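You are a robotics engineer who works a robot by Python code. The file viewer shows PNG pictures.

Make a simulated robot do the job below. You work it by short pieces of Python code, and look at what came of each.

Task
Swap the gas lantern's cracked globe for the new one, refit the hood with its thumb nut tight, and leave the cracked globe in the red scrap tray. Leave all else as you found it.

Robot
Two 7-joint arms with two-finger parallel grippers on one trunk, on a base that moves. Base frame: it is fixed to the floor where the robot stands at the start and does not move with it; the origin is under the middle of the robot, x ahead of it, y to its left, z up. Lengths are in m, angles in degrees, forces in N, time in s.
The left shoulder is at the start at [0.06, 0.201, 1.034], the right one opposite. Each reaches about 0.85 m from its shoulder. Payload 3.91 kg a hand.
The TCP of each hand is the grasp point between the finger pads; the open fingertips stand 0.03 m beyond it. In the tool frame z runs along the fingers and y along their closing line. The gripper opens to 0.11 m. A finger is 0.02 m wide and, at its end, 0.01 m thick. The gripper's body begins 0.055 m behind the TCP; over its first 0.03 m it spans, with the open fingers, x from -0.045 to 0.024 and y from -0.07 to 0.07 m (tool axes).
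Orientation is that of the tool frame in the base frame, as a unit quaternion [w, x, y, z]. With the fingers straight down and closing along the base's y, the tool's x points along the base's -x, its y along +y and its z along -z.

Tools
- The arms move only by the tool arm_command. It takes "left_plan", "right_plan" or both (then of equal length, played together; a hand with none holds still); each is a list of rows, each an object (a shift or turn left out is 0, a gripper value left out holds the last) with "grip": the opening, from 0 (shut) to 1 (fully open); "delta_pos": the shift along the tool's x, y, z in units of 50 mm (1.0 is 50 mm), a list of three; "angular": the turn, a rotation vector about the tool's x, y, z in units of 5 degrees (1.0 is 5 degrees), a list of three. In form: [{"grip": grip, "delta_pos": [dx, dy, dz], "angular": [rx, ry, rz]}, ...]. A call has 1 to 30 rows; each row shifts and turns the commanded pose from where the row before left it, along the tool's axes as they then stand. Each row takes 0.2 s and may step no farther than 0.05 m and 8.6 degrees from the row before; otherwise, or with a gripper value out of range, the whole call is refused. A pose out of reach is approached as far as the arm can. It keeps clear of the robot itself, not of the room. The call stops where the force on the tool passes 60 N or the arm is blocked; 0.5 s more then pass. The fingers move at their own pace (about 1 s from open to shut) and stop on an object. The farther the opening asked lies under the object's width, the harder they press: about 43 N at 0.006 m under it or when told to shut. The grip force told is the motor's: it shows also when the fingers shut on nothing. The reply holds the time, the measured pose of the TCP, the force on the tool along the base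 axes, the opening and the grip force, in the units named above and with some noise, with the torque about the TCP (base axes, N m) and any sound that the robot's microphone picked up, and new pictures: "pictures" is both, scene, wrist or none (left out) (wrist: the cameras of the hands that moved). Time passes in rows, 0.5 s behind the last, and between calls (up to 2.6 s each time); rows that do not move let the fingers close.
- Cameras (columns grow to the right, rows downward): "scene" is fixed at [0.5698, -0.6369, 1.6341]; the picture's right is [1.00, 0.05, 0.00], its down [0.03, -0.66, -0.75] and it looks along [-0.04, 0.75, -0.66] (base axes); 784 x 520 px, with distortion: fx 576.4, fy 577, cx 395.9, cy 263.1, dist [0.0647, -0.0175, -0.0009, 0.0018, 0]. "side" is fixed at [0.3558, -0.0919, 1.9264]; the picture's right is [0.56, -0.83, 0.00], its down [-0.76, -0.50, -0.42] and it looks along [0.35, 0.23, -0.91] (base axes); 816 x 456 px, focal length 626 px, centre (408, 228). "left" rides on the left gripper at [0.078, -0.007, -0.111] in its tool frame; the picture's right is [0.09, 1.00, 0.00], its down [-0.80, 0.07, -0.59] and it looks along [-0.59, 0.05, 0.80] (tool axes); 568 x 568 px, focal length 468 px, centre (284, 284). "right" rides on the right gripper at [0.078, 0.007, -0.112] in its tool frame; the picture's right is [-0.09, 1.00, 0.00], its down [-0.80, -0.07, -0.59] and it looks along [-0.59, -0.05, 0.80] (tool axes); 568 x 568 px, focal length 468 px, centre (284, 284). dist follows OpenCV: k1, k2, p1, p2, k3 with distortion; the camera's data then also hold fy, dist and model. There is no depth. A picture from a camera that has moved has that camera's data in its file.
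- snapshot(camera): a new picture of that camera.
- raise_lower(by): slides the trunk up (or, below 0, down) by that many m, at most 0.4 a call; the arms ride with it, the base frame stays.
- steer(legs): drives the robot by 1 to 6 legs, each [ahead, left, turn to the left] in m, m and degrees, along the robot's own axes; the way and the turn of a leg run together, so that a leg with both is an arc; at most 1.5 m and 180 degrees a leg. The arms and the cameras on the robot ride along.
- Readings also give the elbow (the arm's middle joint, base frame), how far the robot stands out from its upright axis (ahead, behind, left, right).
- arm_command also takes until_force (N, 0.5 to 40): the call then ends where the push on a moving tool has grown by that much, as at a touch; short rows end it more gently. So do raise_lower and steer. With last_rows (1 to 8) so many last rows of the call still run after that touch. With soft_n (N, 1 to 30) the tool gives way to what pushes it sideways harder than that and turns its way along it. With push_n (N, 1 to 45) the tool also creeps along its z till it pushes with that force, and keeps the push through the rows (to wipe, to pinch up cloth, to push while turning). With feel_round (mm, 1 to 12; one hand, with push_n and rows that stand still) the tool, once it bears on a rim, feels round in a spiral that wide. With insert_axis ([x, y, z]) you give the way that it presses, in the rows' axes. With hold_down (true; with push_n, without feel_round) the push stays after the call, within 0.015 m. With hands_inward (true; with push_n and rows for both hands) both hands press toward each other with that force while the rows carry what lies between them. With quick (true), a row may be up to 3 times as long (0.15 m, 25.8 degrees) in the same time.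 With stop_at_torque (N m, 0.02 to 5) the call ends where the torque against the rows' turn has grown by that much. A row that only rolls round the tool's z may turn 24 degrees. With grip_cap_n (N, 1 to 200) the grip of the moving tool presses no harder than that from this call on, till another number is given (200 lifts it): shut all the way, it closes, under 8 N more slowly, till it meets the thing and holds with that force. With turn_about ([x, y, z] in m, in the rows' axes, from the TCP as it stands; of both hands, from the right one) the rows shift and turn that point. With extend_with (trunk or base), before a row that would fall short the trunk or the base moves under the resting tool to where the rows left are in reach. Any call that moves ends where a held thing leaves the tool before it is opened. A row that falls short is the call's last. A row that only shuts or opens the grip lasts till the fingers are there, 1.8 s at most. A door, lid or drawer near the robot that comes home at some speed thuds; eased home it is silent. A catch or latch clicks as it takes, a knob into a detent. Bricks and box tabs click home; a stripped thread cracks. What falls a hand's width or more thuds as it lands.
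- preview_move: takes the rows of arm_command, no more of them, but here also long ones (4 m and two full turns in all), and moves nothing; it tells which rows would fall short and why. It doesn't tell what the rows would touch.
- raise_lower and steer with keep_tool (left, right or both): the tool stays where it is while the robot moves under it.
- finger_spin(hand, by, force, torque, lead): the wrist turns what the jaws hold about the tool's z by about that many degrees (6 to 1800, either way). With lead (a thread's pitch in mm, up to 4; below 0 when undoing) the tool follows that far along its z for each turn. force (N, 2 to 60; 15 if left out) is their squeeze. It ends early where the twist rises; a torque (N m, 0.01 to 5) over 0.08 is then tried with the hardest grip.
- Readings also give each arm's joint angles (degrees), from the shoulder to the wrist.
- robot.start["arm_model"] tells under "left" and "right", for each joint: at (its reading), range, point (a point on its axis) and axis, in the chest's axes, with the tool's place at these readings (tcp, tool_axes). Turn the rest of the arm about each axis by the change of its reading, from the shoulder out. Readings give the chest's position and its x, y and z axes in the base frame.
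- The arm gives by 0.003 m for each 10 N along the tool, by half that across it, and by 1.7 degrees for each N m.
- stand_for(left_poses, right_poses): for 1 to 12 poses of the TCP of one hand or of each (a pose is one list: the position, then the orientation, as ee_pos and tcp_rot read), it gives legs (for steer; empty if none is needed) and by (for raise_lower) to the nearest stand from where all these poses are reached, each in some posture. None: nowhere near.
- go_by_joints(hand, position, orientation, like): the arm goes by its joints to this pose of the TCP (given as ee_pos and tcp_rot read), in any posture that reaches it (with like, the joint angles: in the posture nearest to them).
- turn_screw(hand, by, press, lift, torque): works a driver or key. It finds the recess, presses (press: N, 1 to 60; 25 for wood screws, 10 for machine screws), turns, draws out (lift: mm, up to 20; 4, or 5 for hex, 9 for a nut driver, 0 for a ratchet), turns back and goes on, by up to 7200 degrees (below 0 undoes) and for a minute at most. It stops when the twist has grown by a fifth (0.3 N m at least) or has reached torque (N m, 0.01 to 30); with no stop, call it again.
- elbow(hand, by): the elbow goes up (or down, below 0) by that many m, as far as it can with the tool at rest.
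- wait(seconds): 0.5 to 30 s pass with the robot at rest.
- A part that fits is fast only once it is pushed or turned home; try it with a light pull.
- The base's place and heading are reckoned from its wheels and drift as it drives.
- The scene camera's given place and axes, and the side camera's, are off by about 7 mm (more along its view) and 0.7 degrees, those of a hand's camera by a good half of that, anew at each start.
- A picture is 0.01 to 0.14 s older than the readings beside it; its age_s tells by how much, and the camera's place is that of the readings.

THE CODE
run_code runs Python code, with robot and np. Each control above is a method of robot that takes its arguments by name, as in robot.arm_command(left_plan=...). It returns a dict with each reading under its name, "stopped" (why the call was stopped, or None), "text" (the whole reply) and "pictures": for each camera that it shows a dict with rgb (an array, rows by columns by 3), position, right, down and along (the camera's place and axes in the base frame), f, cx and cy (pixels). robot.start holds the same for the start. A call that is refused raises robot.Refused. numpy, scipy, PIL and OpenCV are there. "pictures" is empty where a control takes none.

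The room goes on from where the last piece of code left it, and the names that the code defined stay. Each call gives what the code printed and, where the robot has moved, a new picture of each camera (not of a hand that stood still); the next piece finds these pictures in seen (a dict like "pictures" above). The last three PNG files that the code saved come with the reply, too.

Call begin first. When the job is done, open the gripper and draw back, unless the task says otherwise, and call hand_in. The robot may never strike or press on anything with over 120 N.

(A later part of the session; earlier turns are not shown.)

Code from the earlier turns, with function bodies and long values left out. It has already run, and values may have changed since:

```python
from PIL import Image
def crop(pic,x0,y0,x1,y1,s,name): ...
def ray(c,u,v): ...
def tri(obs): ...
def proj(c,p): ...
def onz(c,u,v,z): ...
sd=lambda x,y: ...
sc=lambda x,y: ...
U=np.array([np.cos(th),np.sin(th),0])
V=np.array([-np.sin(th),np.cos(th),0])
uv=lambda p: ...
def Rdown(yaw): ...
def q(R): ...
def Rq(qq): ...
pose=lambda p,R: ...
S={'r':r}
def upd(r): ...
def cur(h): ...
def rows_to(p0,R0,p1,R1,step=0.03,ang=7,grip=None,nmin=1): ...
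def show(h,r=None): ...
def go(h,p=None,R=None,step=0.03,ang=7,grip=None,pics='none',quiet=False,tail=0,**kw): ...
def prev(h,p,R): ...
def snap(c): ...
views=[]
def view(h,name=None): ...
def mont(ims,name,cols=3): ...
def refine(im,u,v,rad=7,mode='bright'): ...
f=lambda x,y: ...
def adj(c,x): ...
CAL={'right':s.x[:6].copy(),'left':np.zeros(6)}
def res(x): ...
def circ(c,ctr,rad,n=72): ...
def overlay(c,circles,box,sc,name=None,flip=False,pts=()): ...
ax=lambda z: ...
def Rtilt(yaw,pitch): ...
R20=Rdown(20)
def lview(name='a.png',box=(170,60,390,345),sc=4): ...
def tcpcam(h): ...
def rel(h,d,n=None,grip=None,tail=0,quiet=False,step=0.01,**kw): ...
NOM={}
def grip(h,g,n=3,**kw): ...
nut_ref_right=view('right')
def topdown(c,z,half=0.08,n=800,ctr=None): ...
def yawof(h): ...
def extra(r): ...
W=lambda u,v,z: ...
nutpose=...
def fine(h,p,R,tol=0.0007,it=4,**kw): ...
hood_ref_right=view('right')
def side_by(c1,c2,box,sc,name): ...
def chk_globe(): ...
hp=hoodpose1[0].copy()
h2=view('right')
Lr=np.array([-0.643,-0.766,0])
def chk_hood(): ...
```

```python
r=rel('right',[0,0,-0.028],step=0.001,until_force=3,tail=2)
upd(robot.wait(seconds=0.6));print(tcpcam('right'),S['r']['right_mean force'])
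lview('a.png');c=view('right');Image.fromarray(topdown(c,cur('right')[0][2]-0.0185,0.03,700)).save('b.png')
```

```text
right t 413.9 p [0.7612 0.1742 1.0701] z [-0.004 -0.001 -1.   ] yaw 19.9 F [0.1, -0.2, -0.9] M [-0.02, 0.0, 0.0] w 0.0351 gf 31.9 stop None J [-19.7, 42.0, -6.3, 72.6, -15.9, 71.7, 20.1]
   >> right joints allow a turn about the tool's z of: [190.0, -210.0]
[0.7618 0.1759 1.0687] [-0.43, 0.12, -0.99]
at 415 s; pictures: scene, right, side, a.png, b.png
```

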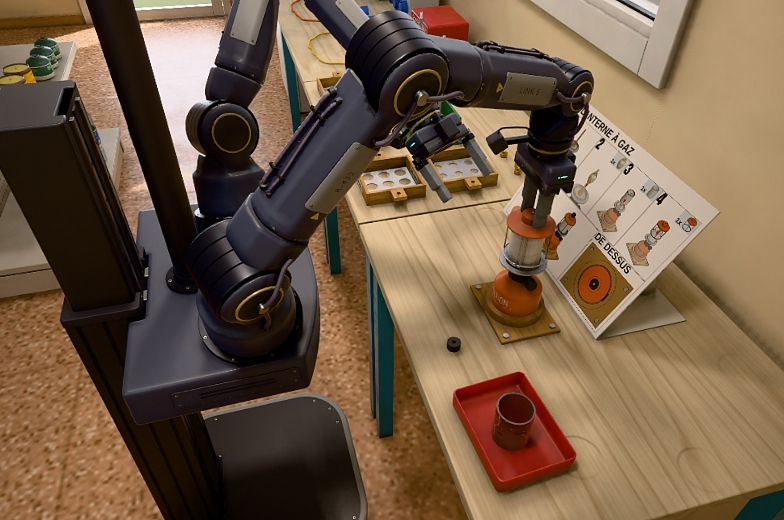

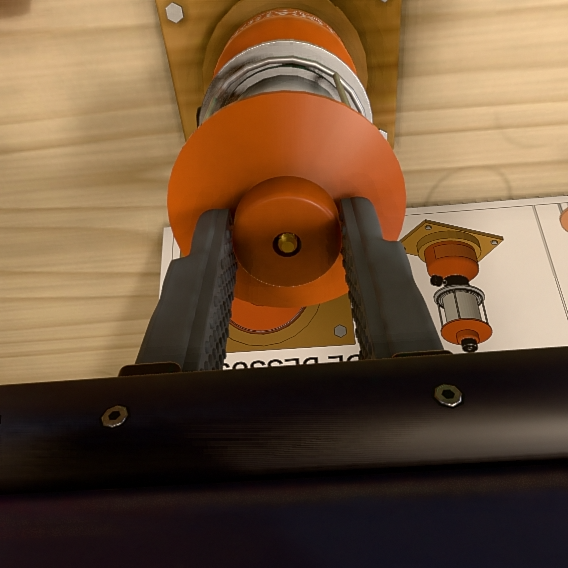

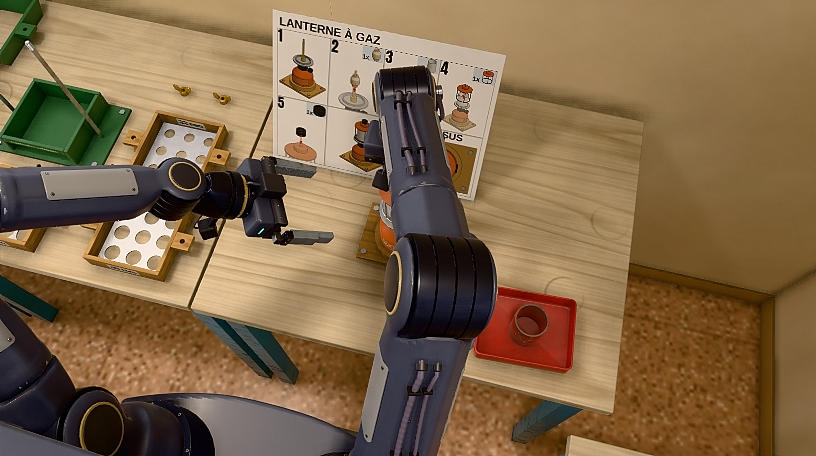

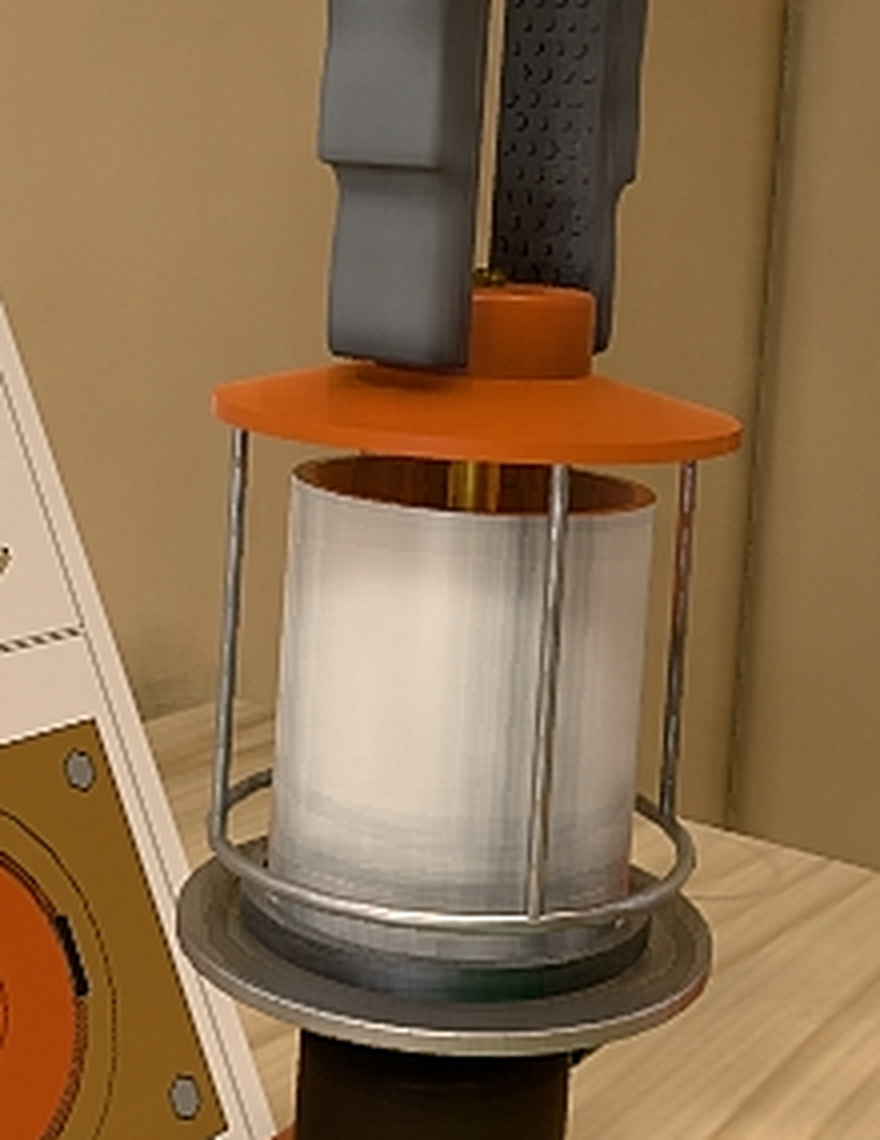

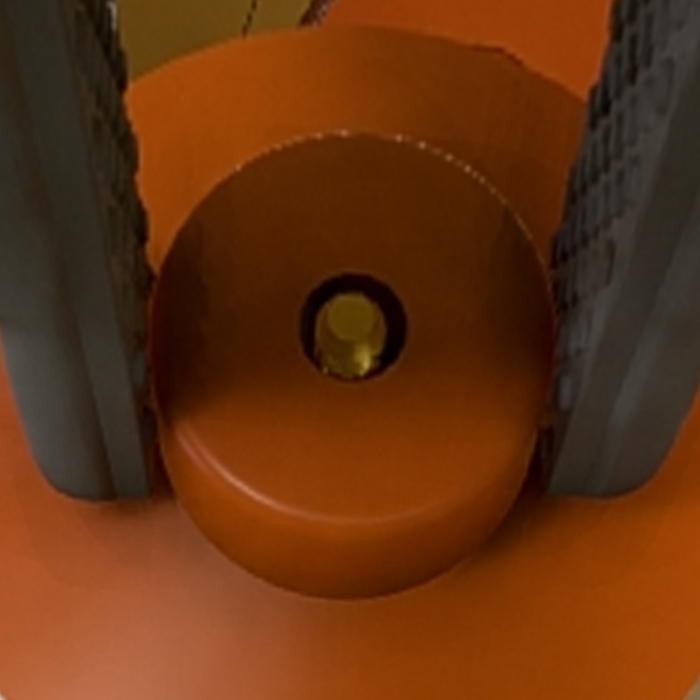

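```python
r=rel('right',np.array([0,0,-0.013])-0.0006*U,step=0.0005,until_force=2.5)
upd(robot.wait(seconds=0.6));print(tcpcam('right'),S['r']['right_mean force'])
z=cur('right')[0][2]
if r['stopped'] and z<1.0635:
    grip('right',0.5,n=2)
    rel('right',[0,0,0.05],step=0.006,until_force=4,tail=1)
lview('a.png');view('right','b.png');
```

```text
right t 419.0 p [0.761  0.176  1.0615] z [-0.004 -0.001 -1.   ] yaw 19.9 F [0.6, -0.1, -0.3] M [-0.03, -0.04, -0.04] w 0.0351 gf 32.1 stop stopped in row 20 (right hand): the force on the tool changed by as much as was asked; the commanded pose now lies on the row's line, as far along as the tool got J [-19.5, 42.5, -6.4, 73.4, -16.0, 70.4, 20.2]
   >> right joints allow a turn about the tool's z of: [190.0, -210.0]
   >> stopped in row 20 (right hand): the force on the tool changed by as much as was asked; the commanded pose now lies on the row's line, as far along as the tool got
[0.7608 0.1749 1.0605] [-0.08, -0.02, -0.17]
right t 421.0 p [0.761  0.1757 1.0618] z [-0.004 -0.001 -1.   ] yaw 19.9 F [0.2, -0.4, 0.3] M [0.03, 0.01, -0.02] w 0.055 gf 0.1 stop None J [-19.5, 42.5, -6.4, 73.4, -16.0, 70.5, 20.2]
   >> right joints allow a turn about the tool's z of: [190.0, -210.0]
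right t 423.4 p [0.7593 0.1757 1.1135] z [-0.004 -0.001 -1.   ] yaw 19.9 F [-0.1, 0.0, -0.5] M [-0.04, 0.0, 0.01] w 0.055 gf 0.0 stop None J [-21.1, 40.1, -6.1, 68.2, -15.6, 78.3, 19.7]
   >> right joints allow a turn about the tool's z of: [190.0, -210.0]
at 423 s; pictures: scene, right, side, a.png, b.png
```

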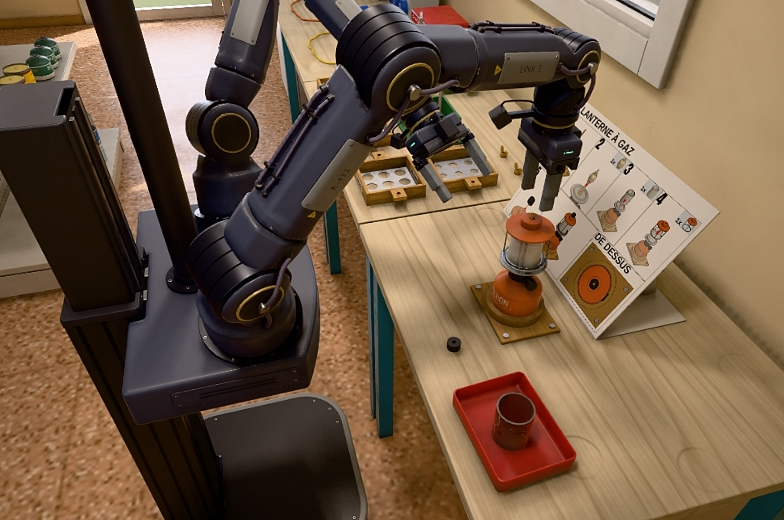

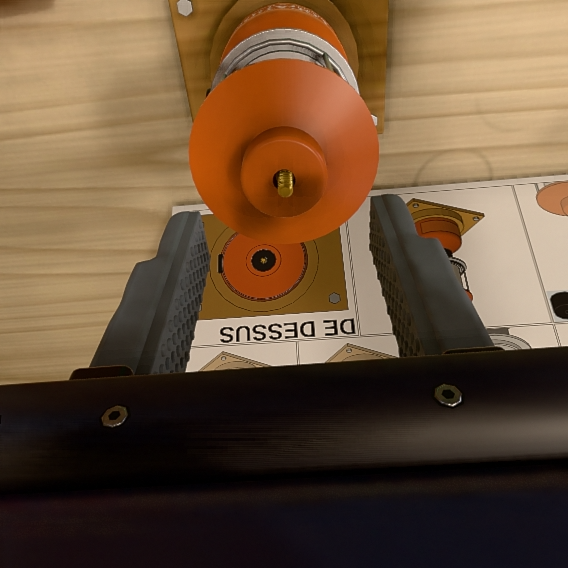

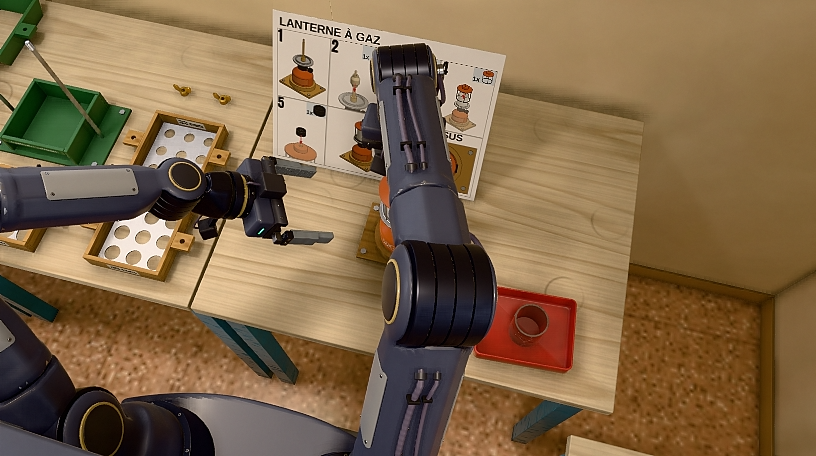

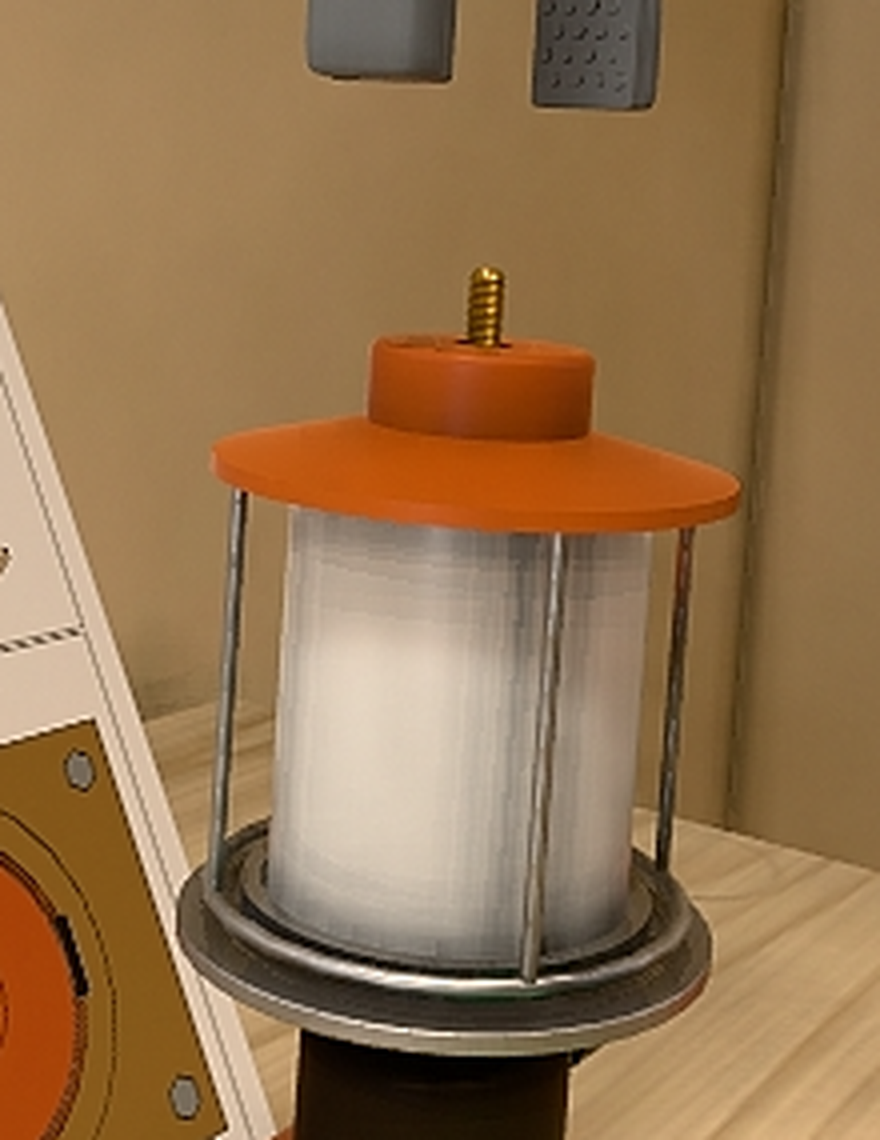

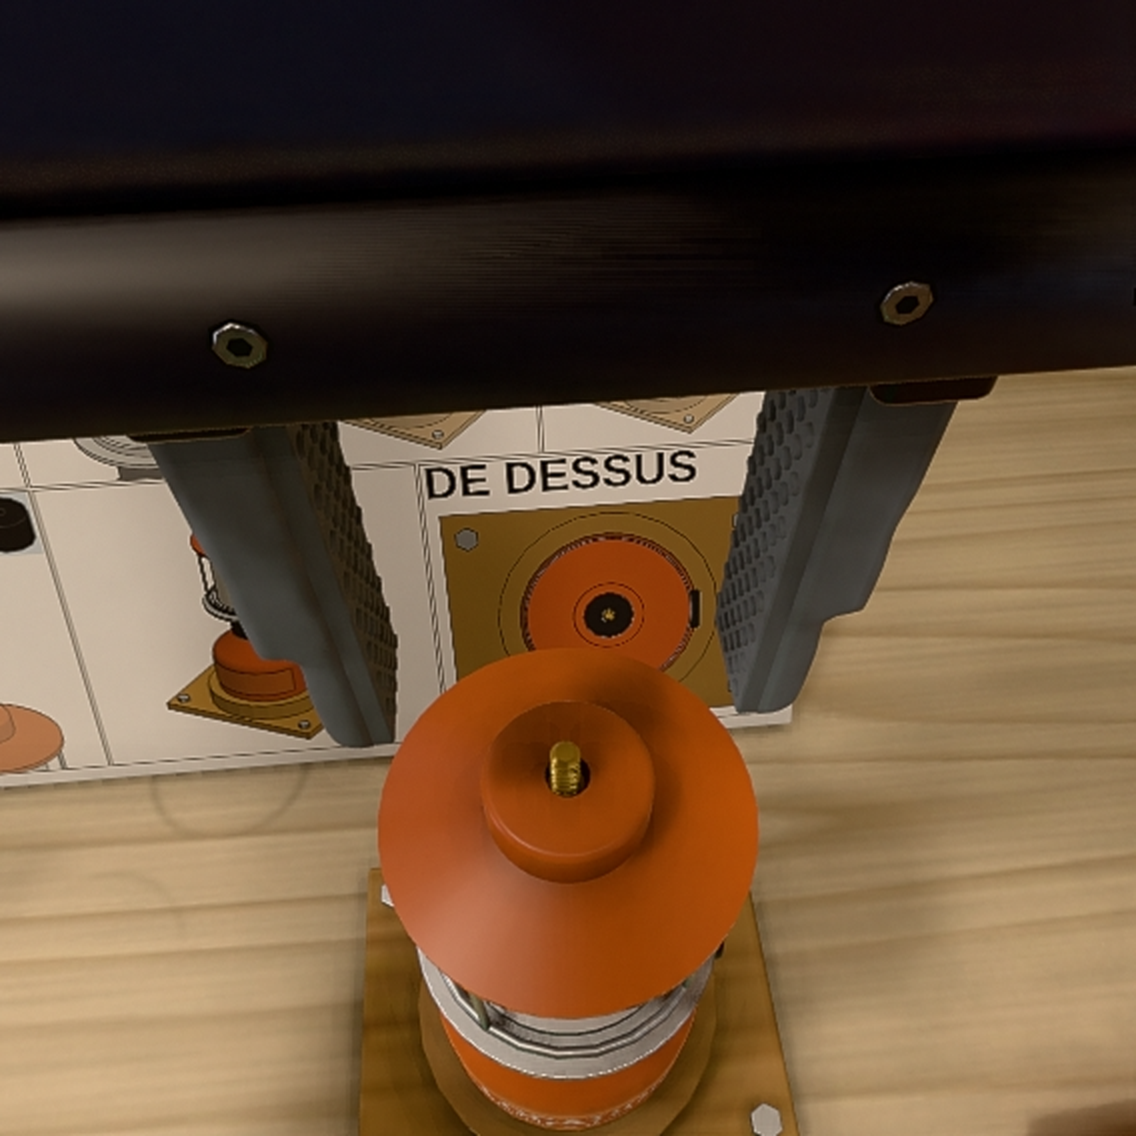

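```python
npn=nutpose[0].copy();print(npn)
go('right',[npn[0],npn[1],1.12],R20,grip=0.45,step=0.025,quiet=True)
go('right',[npn[0],npn[1],0.885],R20,step=0.025,quiet=True,tail=2)
fine('right',[npn[0],npn[1],0.885],R20,tol=0.001,it=3)
rel('right',[0,0,0.8522-cur('right')[0][2]],step=0.003,until_force=3,tail=2)
upd(robot.wait(seconds=0.6));show('right')
n1=view('right');side_by(n1,nut_ref_right,(225,165,350,305),5,'a.png')
```

```text
[0.6397 0.0693 0.8505]
right t 430.6 p [0.6399 0.0685 0.885 ] z [ 0.003 -0.004 -1.   ] yaw 20.0 F [-0.2, -0.1, 0.3] M [0.05, 0.01, 0.01] w 0.0501 gf 0.1 stop None J [-14.5, 41.4, -13.5, 116.6, -26.0, 26.5, 27.2]
right t 433.4 p [0.6399 0.0673 0.8528] z [ 0.003 -0.004 -1.   ] yaw 20.0 F [-0.8, 0.9, -0.6] M [0.02, 0.0, 0.0] w 0.0501 gf 0.3 stop None J [-13.7, 47.2, -14.8, 115.7, -26.8, 21.2, 28.0]
   >> right joints allow a turn about the tool's z of: [230.0, -230.0]
right t 434.0 p [0.6398 0.0673 0.8528] z [ 0.003 -0.004 -1.   ] yaw 20.0 F [-0.5, -0.3, -0.5] M [0.03, 0.01, 0.0] w 0.0501 gf 0.0 stop None J [-13.7, 47.2, -14.8, 115.8, -26.8, 21.2, 28.0]
at 434 s; pictures: scene, right, side, a.png
```

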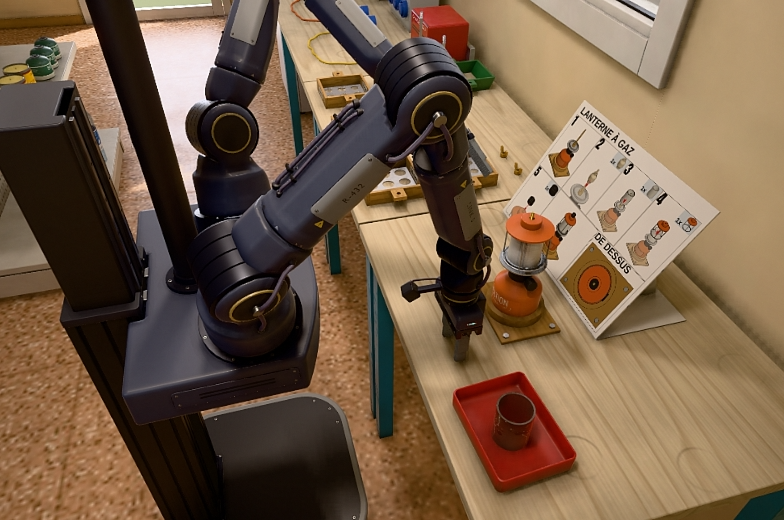

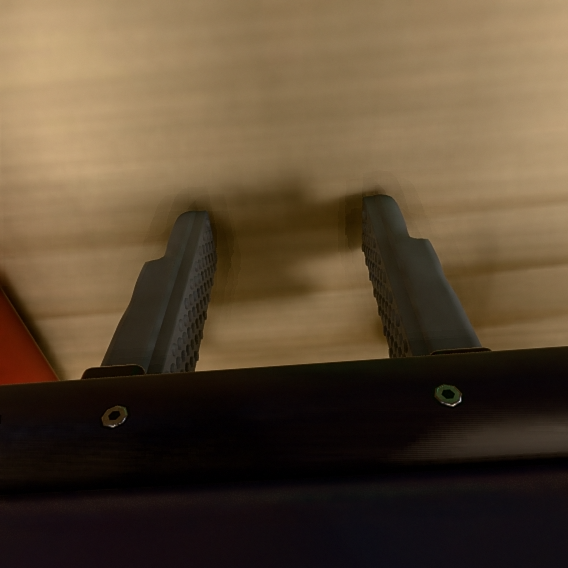

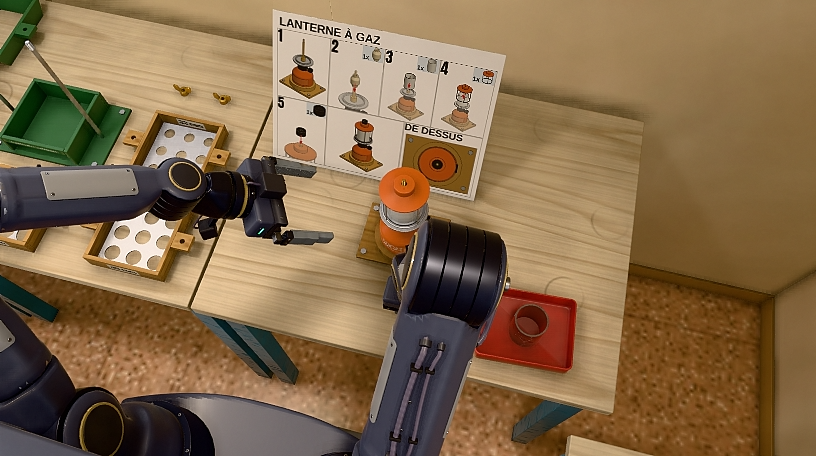

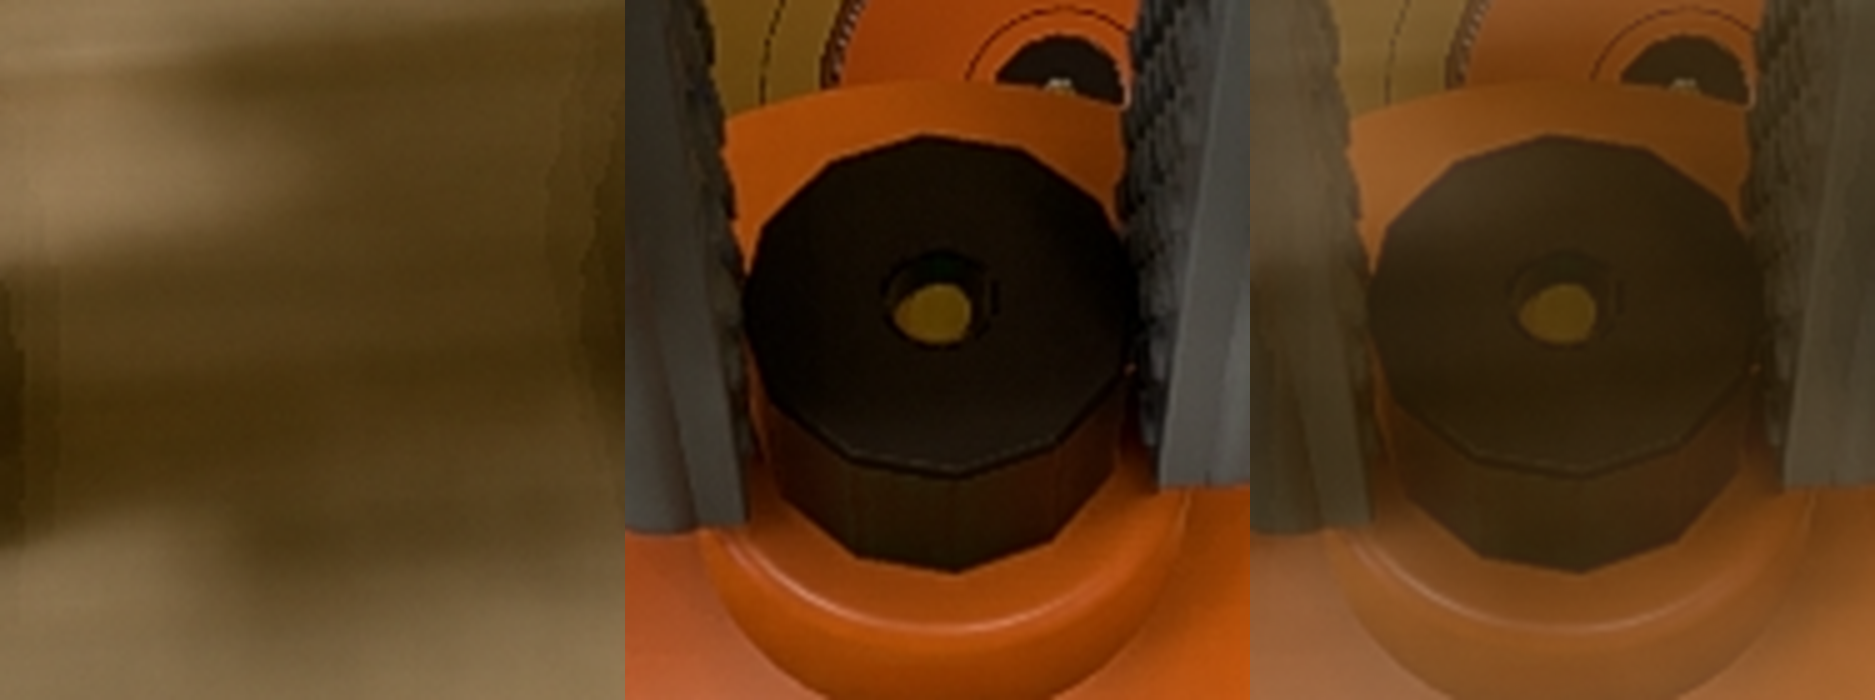

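```python
print(S['r']['text'])
sc0=seen['scene'];sd0=seen['side']
rel('right',[0,0,0.06],step=0.005,until_force=3,tail=1)
view('right','a.png')
s1=snap('scene')
mont([np.array(Image.fromarray(s['rgb']).crop((390,260,560,420)).resize((850,800),Image.LANCZOS)) for s in (sc0,s1)],'b.png',2)
```

```text
time_s: 434.0
left_ee_pos: [0.637, 0.2782, 1.0608]
left_tcp_rot: [0.409, 0.308, 0.846, -0.15]
left_wrist_force: [-0.3, 0.4, 0.3]
left_mean force: [-0.11, -0.2, -0.13]
left_moment: [0.03, -0.03, -0.02]
left_grip_width: 0.1101
left_gripper_force: 0.1
left_joint angles: [16.8, 28.6, 33.3, 117.7, 32.7, 10.4, -85.8]
left_elbow: [0.291, 0.495, 1.3767]
right_ee_pos: [0.6398, 0.0673, 0.8528]
right_tcp_rot: [0.001, -0.174, 0.985, -0.002]
right_wrist_force: [-0.5, -0.3, -0.5]
right_mean force: [-0.3, 0.14, -0.07]
right_moment: [0.03, 0.01, 0.0]
right_grip_width: 0.0501
right_gripper_force: 0.0
right_joint angles: [-13.7, 47.2, -14.8, 115.8, -26.8, 21.2, 28.0]
right_elbow: [0.5624, -0.0128, 1.3482]
trunk travel left (down, up): [-0.558, 0.032]
robot x, y, heading: [0.2033, 0.0959, 19.4]
stands out: [0.541, 0.287, 0.422, 0.288]
chest position: [0.2053, 0.0985, 1.1129]
chest axes: [[0.9434, 0.3316, -0.002], [-0.3316, 0.9434, -0.0002], [0.0018, 0.0008, 1.0]]
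right t 436.8 p [0.6394 0.0669 0.9129] z [ 0.003 -0.004 -1.   ] yaw 20.0 F [0.0, 0.1, -0.2] M [0.01, 0.01, -0.02] w 0.0501 gf 0.0 stop None J [-15.3, 36.8, -12.8, 116.8, -24.9, 31.0, 26.0]
   >> right joints allow a turn about the tool's z of: [220.0, -230.0]
at 437 s; pictures: scene, right, side, a.png, b.png
```

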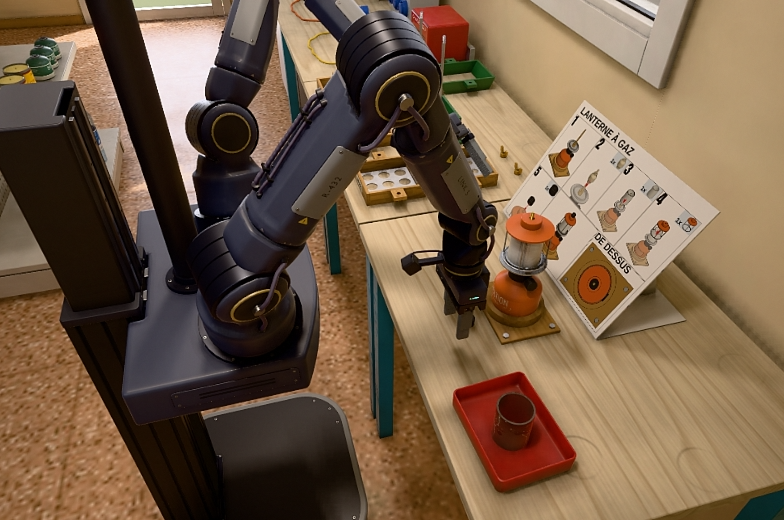

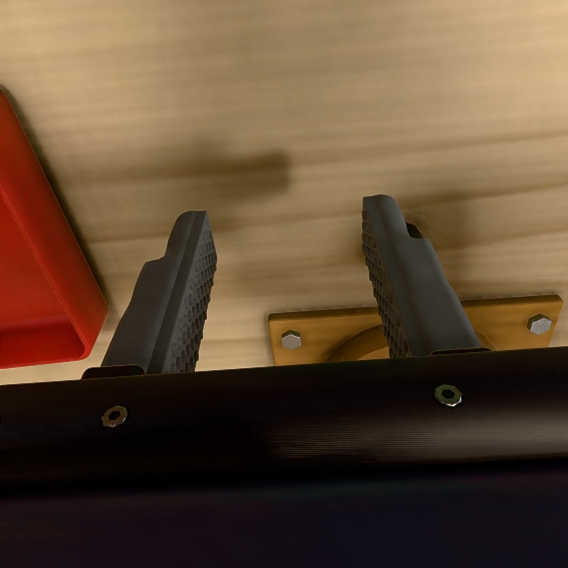

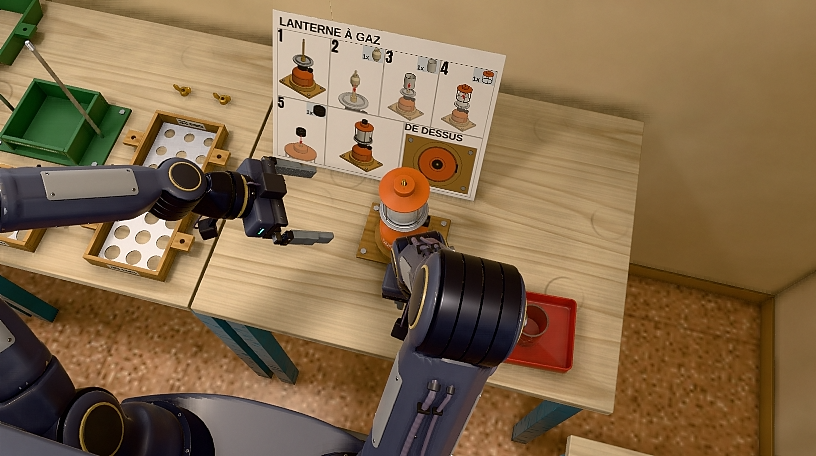

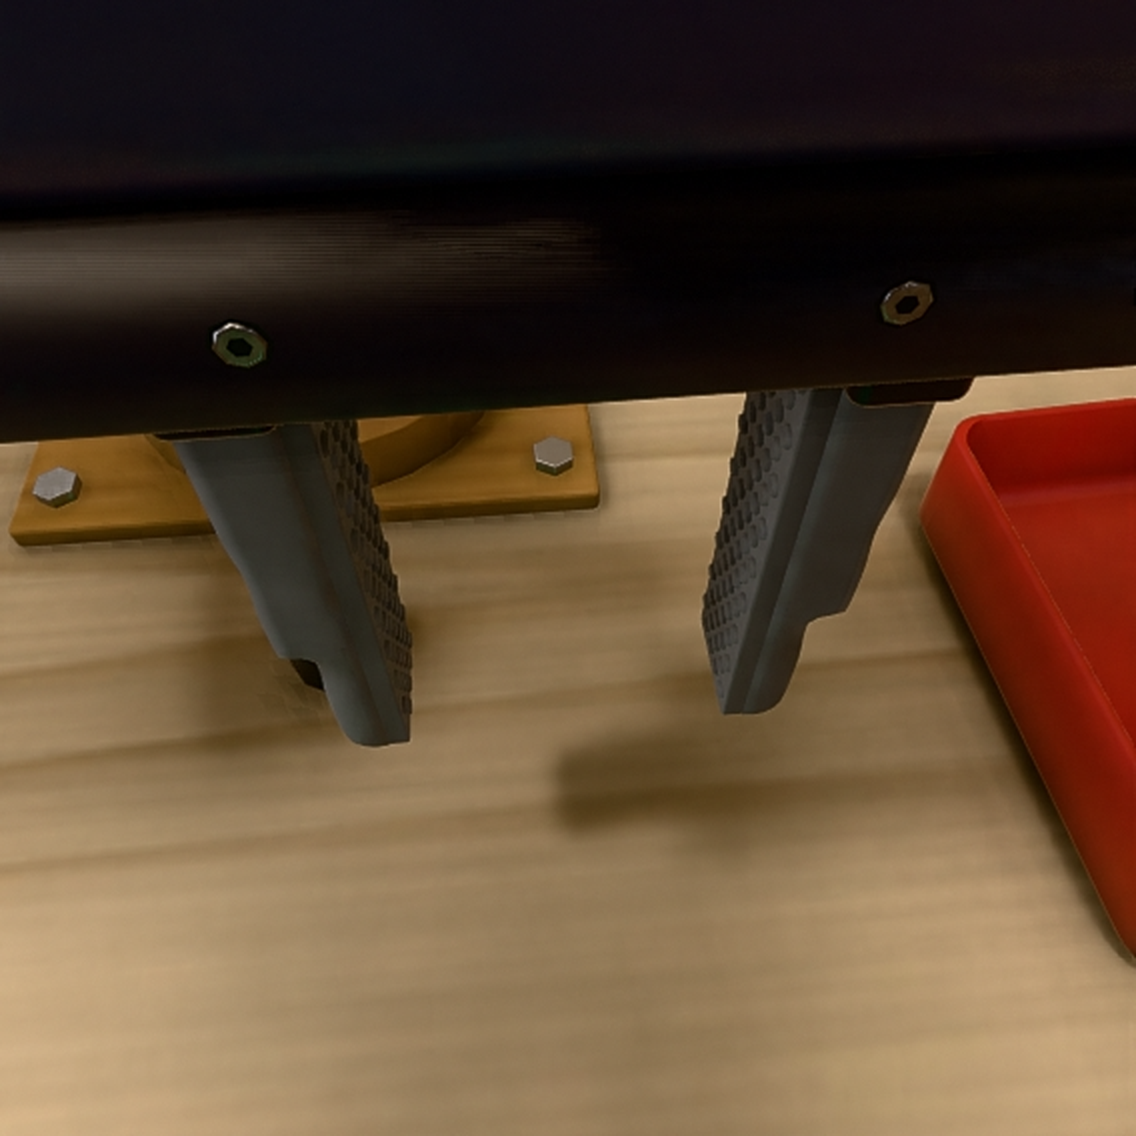

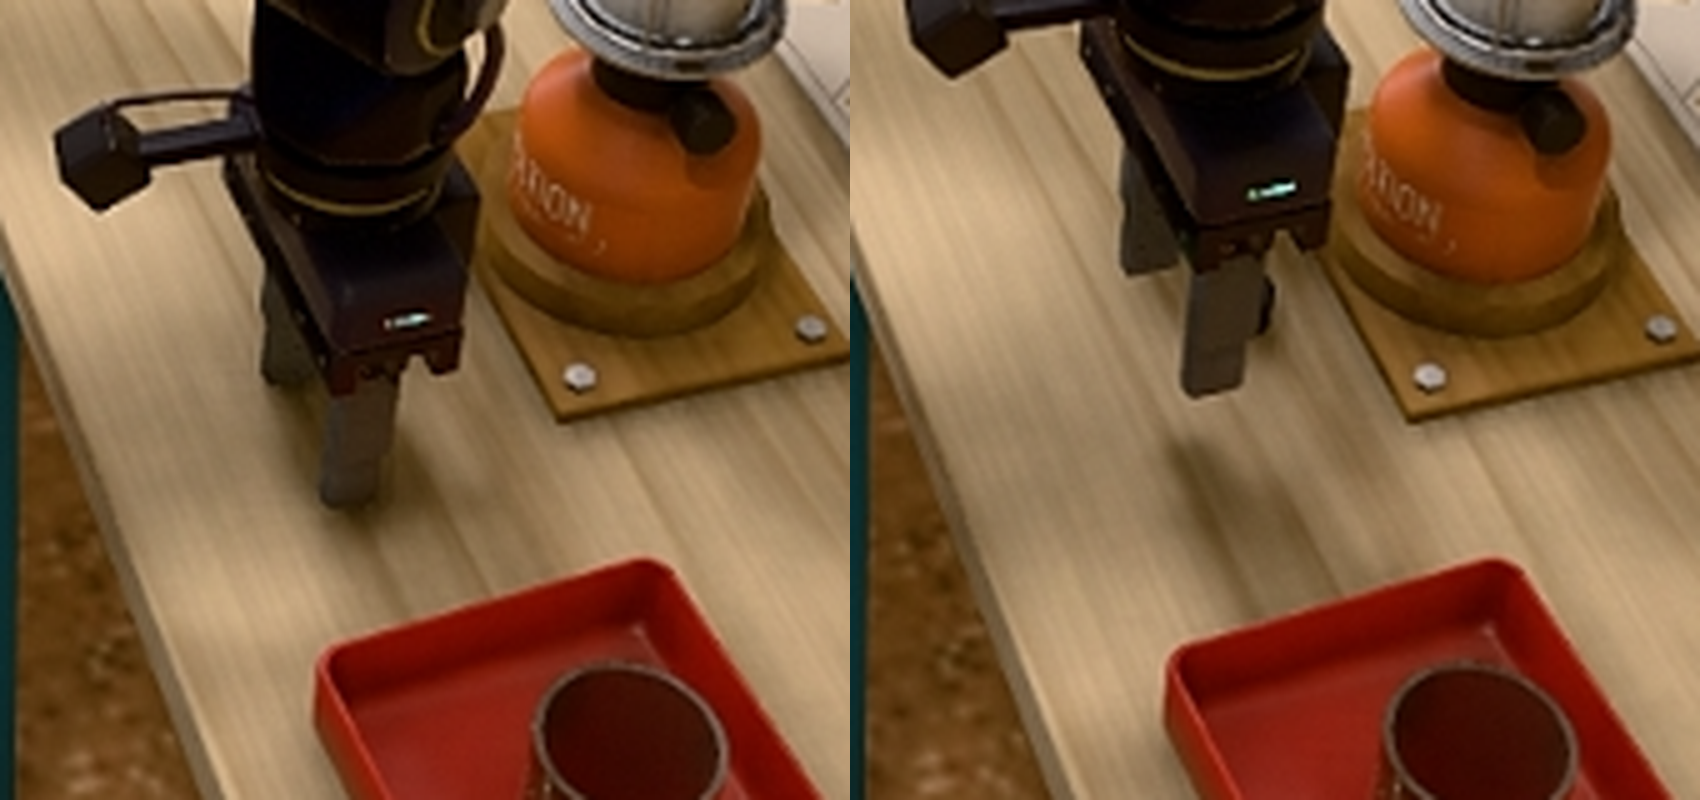

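```python
c=adj(views[-1],CAL['right']);print(uv(onz(c,405,243,0.83)))
go('right',W(0.625,-0.10,0.93),R20,step=0.01,grip=0.6,tail=3)
upd(robot.wait(seconds=0.6))
n2=view('right','a.png')
```

```text
[ 0.6675 -0.0993  0.83  ]
right t 438.7 p [0.6227 0.1159 0.93  ] z [ 0.003 -0.004 -1.   ] yaw 20.0 F [-0.5, 0.4, 0.7] M [0.03, 0.01, 0.02] w 0.0661 gf 0.1 stop None J [-22.9, 37.7, -11.4, 115.0, -22.7, 34.7, 32.5]
   >> right joints allow a turn about the tool's z of: [210.0, -240.0]
at 439 s; pictures: scene, right, side, a.png
```

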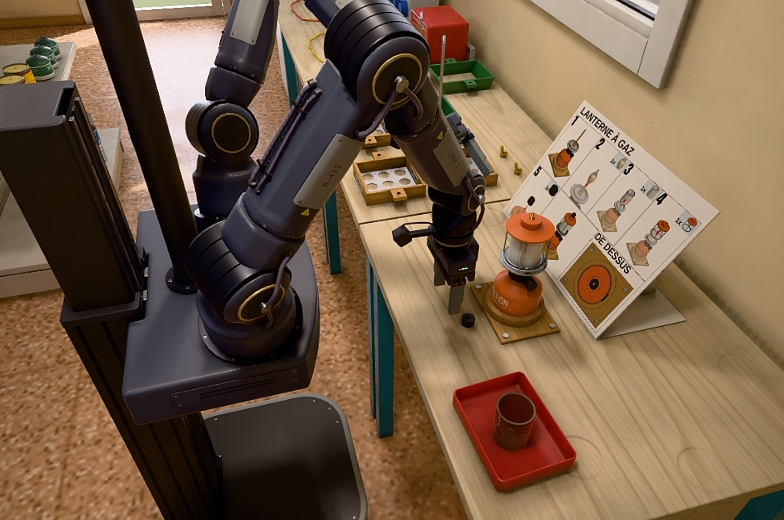

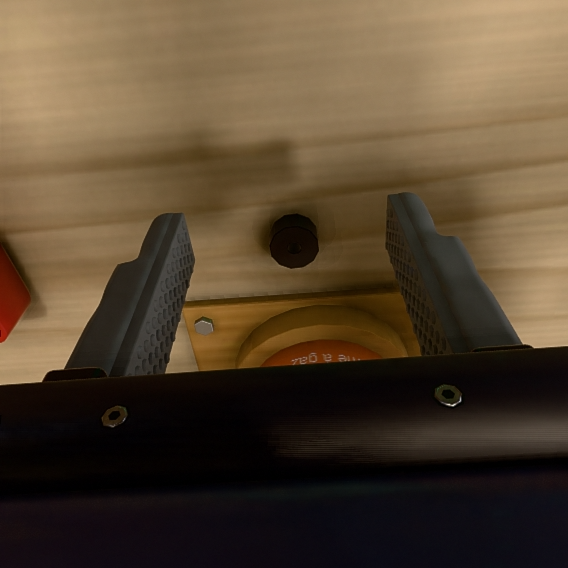

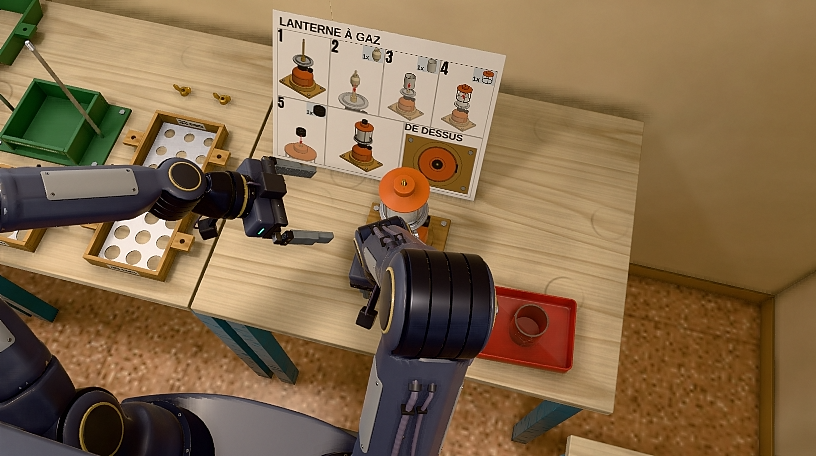

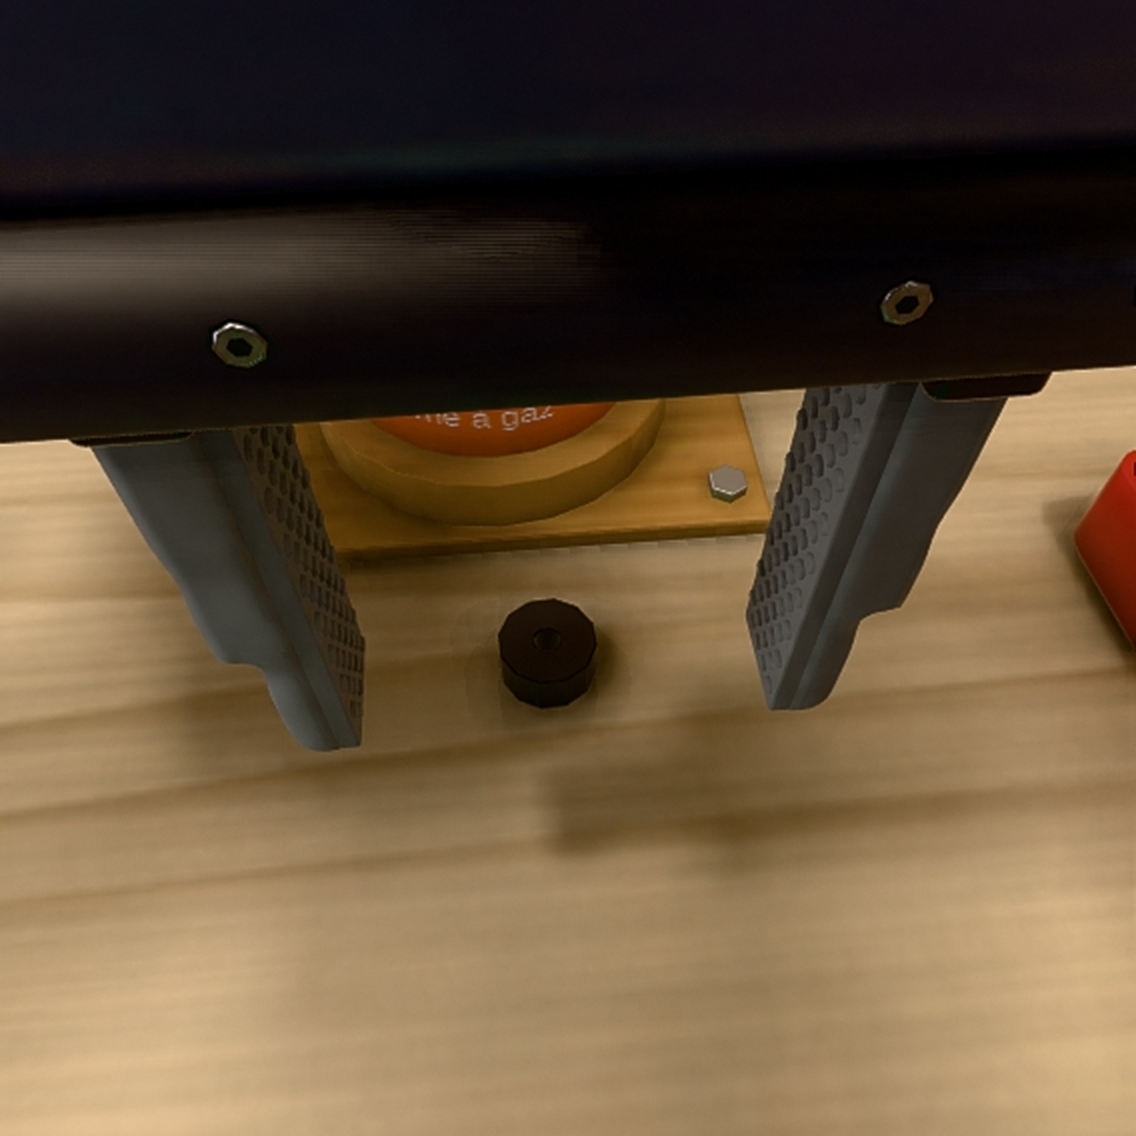

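```python
c=adj(n2,CAL['right']);N=onz(c,*f(547,638),0.8335);print(uv(N))
pit=14;Rp=Rtilt(20,pit);zt=Rp.as_matrix()[:,2]
tip=np.array([N[0],N[1],0.8195+0.009])+0.004*zt
Np=tip-0.03*zt+[0,0,0.001];print(uv(Np))
prev('right',Np-0.04*zt,Rp)
go('right',Np-0.04*zt,Rp,step=0.01,ang=3,grip=0.45,until_force=4,tail=2)
fine('right',Np-0.04*zt,Rp,tol=0.001,it=2)
n3=view('right');overlay(adj(n3,CAL['right']),[(N,.013)],(134,60,434,360),3,'a.png',flip=True);
```

```text
[ 0.6749 -0.1012  0.8335]
[ 0.6686 -0.1013  0.8547]
every row is in reach
right t 441.9 p [0.6547 0.1258 0.8916] z [ 0.223  0.084 -0.971] yaw 20.1 F [-1.1, 0.5, -0.5] M [-0.01, 0.0, 0.0] w 0.0503 gf 0.1 stop None J [-30.8, 45.4, -23.6, 118.4, -30.5, 11.3, 41.6]
   >> right joints allow a turn about the tool's z of: [220.0, -250.0]
right t 443.9 p [0.6557 0.1258 0.8939] z [ 0.223  0.084 -0.971] yaw 20.1 F [0.8, -1.1, 0.4] M [-0.02, -0.01, 0.0] w 0.0503 gf 0.2 stop None J [-30.9, 45.2, -23.6, 118.4, -30.4, 11.5, 41.5]
at 444 s; pictures: scene, right, side, a.png
```

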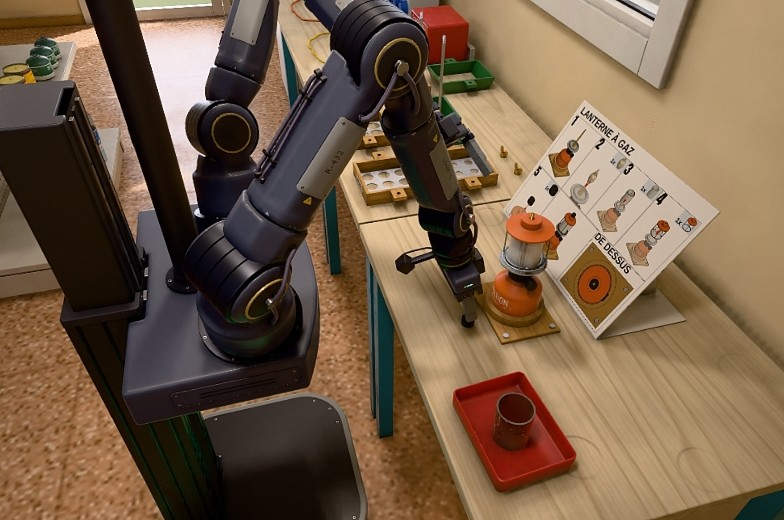

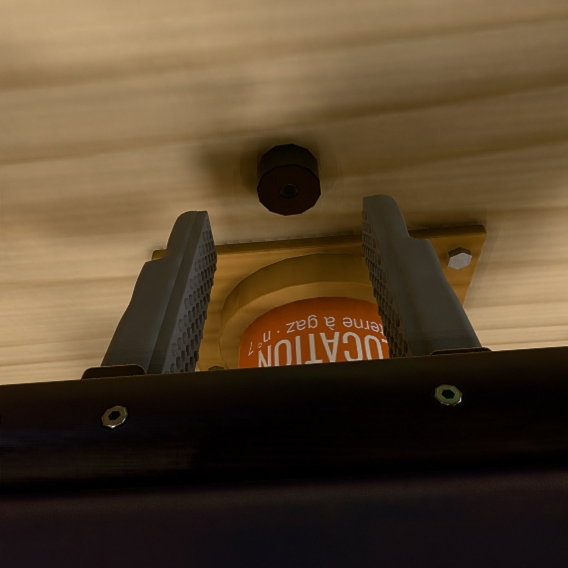

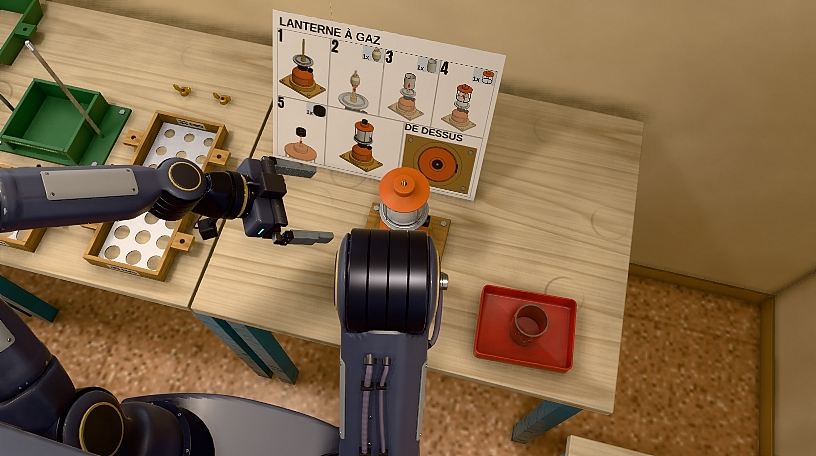

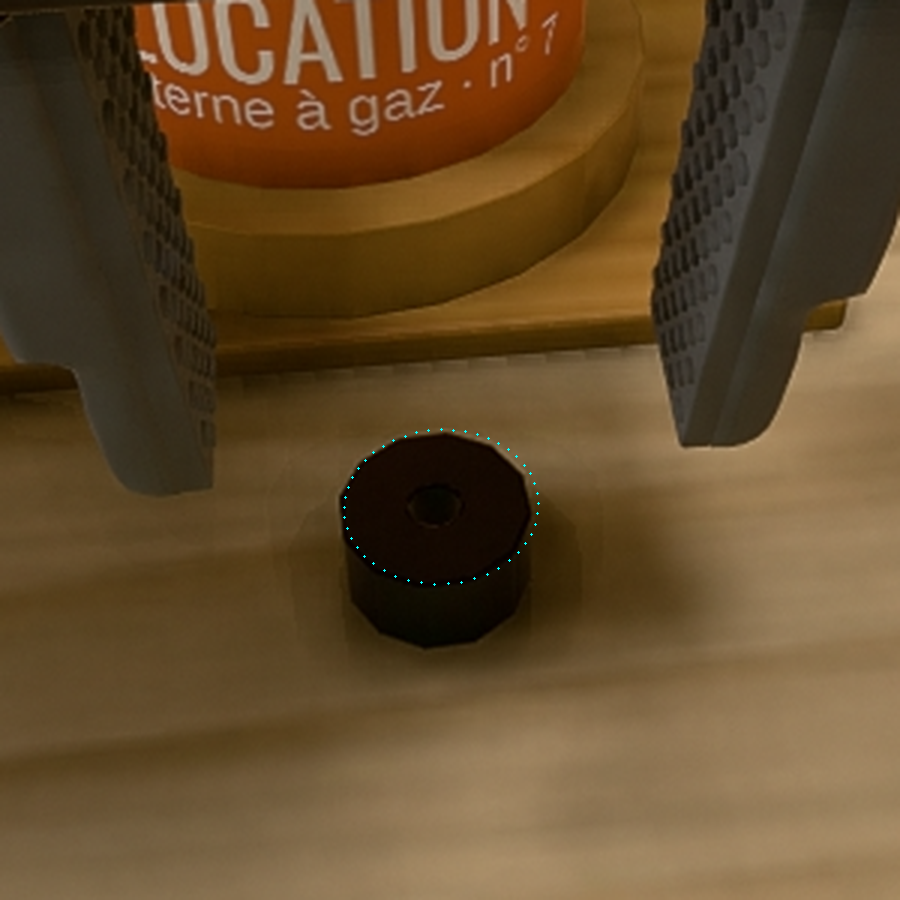

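```python
NOM['right']=Rp
r=rel('right',Np+0.0007*V-cur('right')[0],step=0.003,until_force=3,tail=2)
grip('right',0.29,n=1,grip_cap_n=8)
grip('right',0,n=4,grip_cap_n=15)
view('right','a.png');
```

```text
right t 447.2 p [0.6615 0.1309 0.8559] z [ 0.223  0.084 -0.971] yaw 20.1 F [-0.7, 0.3, 0.3] M [0.01, 0.0, -0.01] w 0.0503 gf 0.0 stop None J [-29.5, 53.0, -24.5, 115.5, -29.9, 6.2, 42.2]
   >> right joints allow a turn about the tool's z of: [230.0, -250.0]
right t 449.1 p [0.6617 0.131  0.8555] z [ 0.223  0.087 -0.971] yaw 19.9 F [1.1, -0.5, -0.2] M [0.02, 0.01, -0.01] w 0.0318 gf 0.1 stop None J [-29.4, 53.0, -24.5, 115.6, -29.9, 5.8, 42.2]
   >> right joints allow a turn about the tool's z of: [230.0, -250.0]
right t 451.1 p [0.6612 0.1307 0.856 ] z [ 0.221  0.083 -0.972] yaw 20.0 F [-0.3, -0.5, -0.7] M [-0.01, -0.03, -0.02] w 0.0247 gf 12.4 stop None J [-29.4, 52.9, -24.4, 115.6, -29.9, 6.1, 42.1]
   >> right joints allow a turn about the tool's z of: [230.0, -250.0]
at 451 s; pictures: scene, right, side, a.png
```

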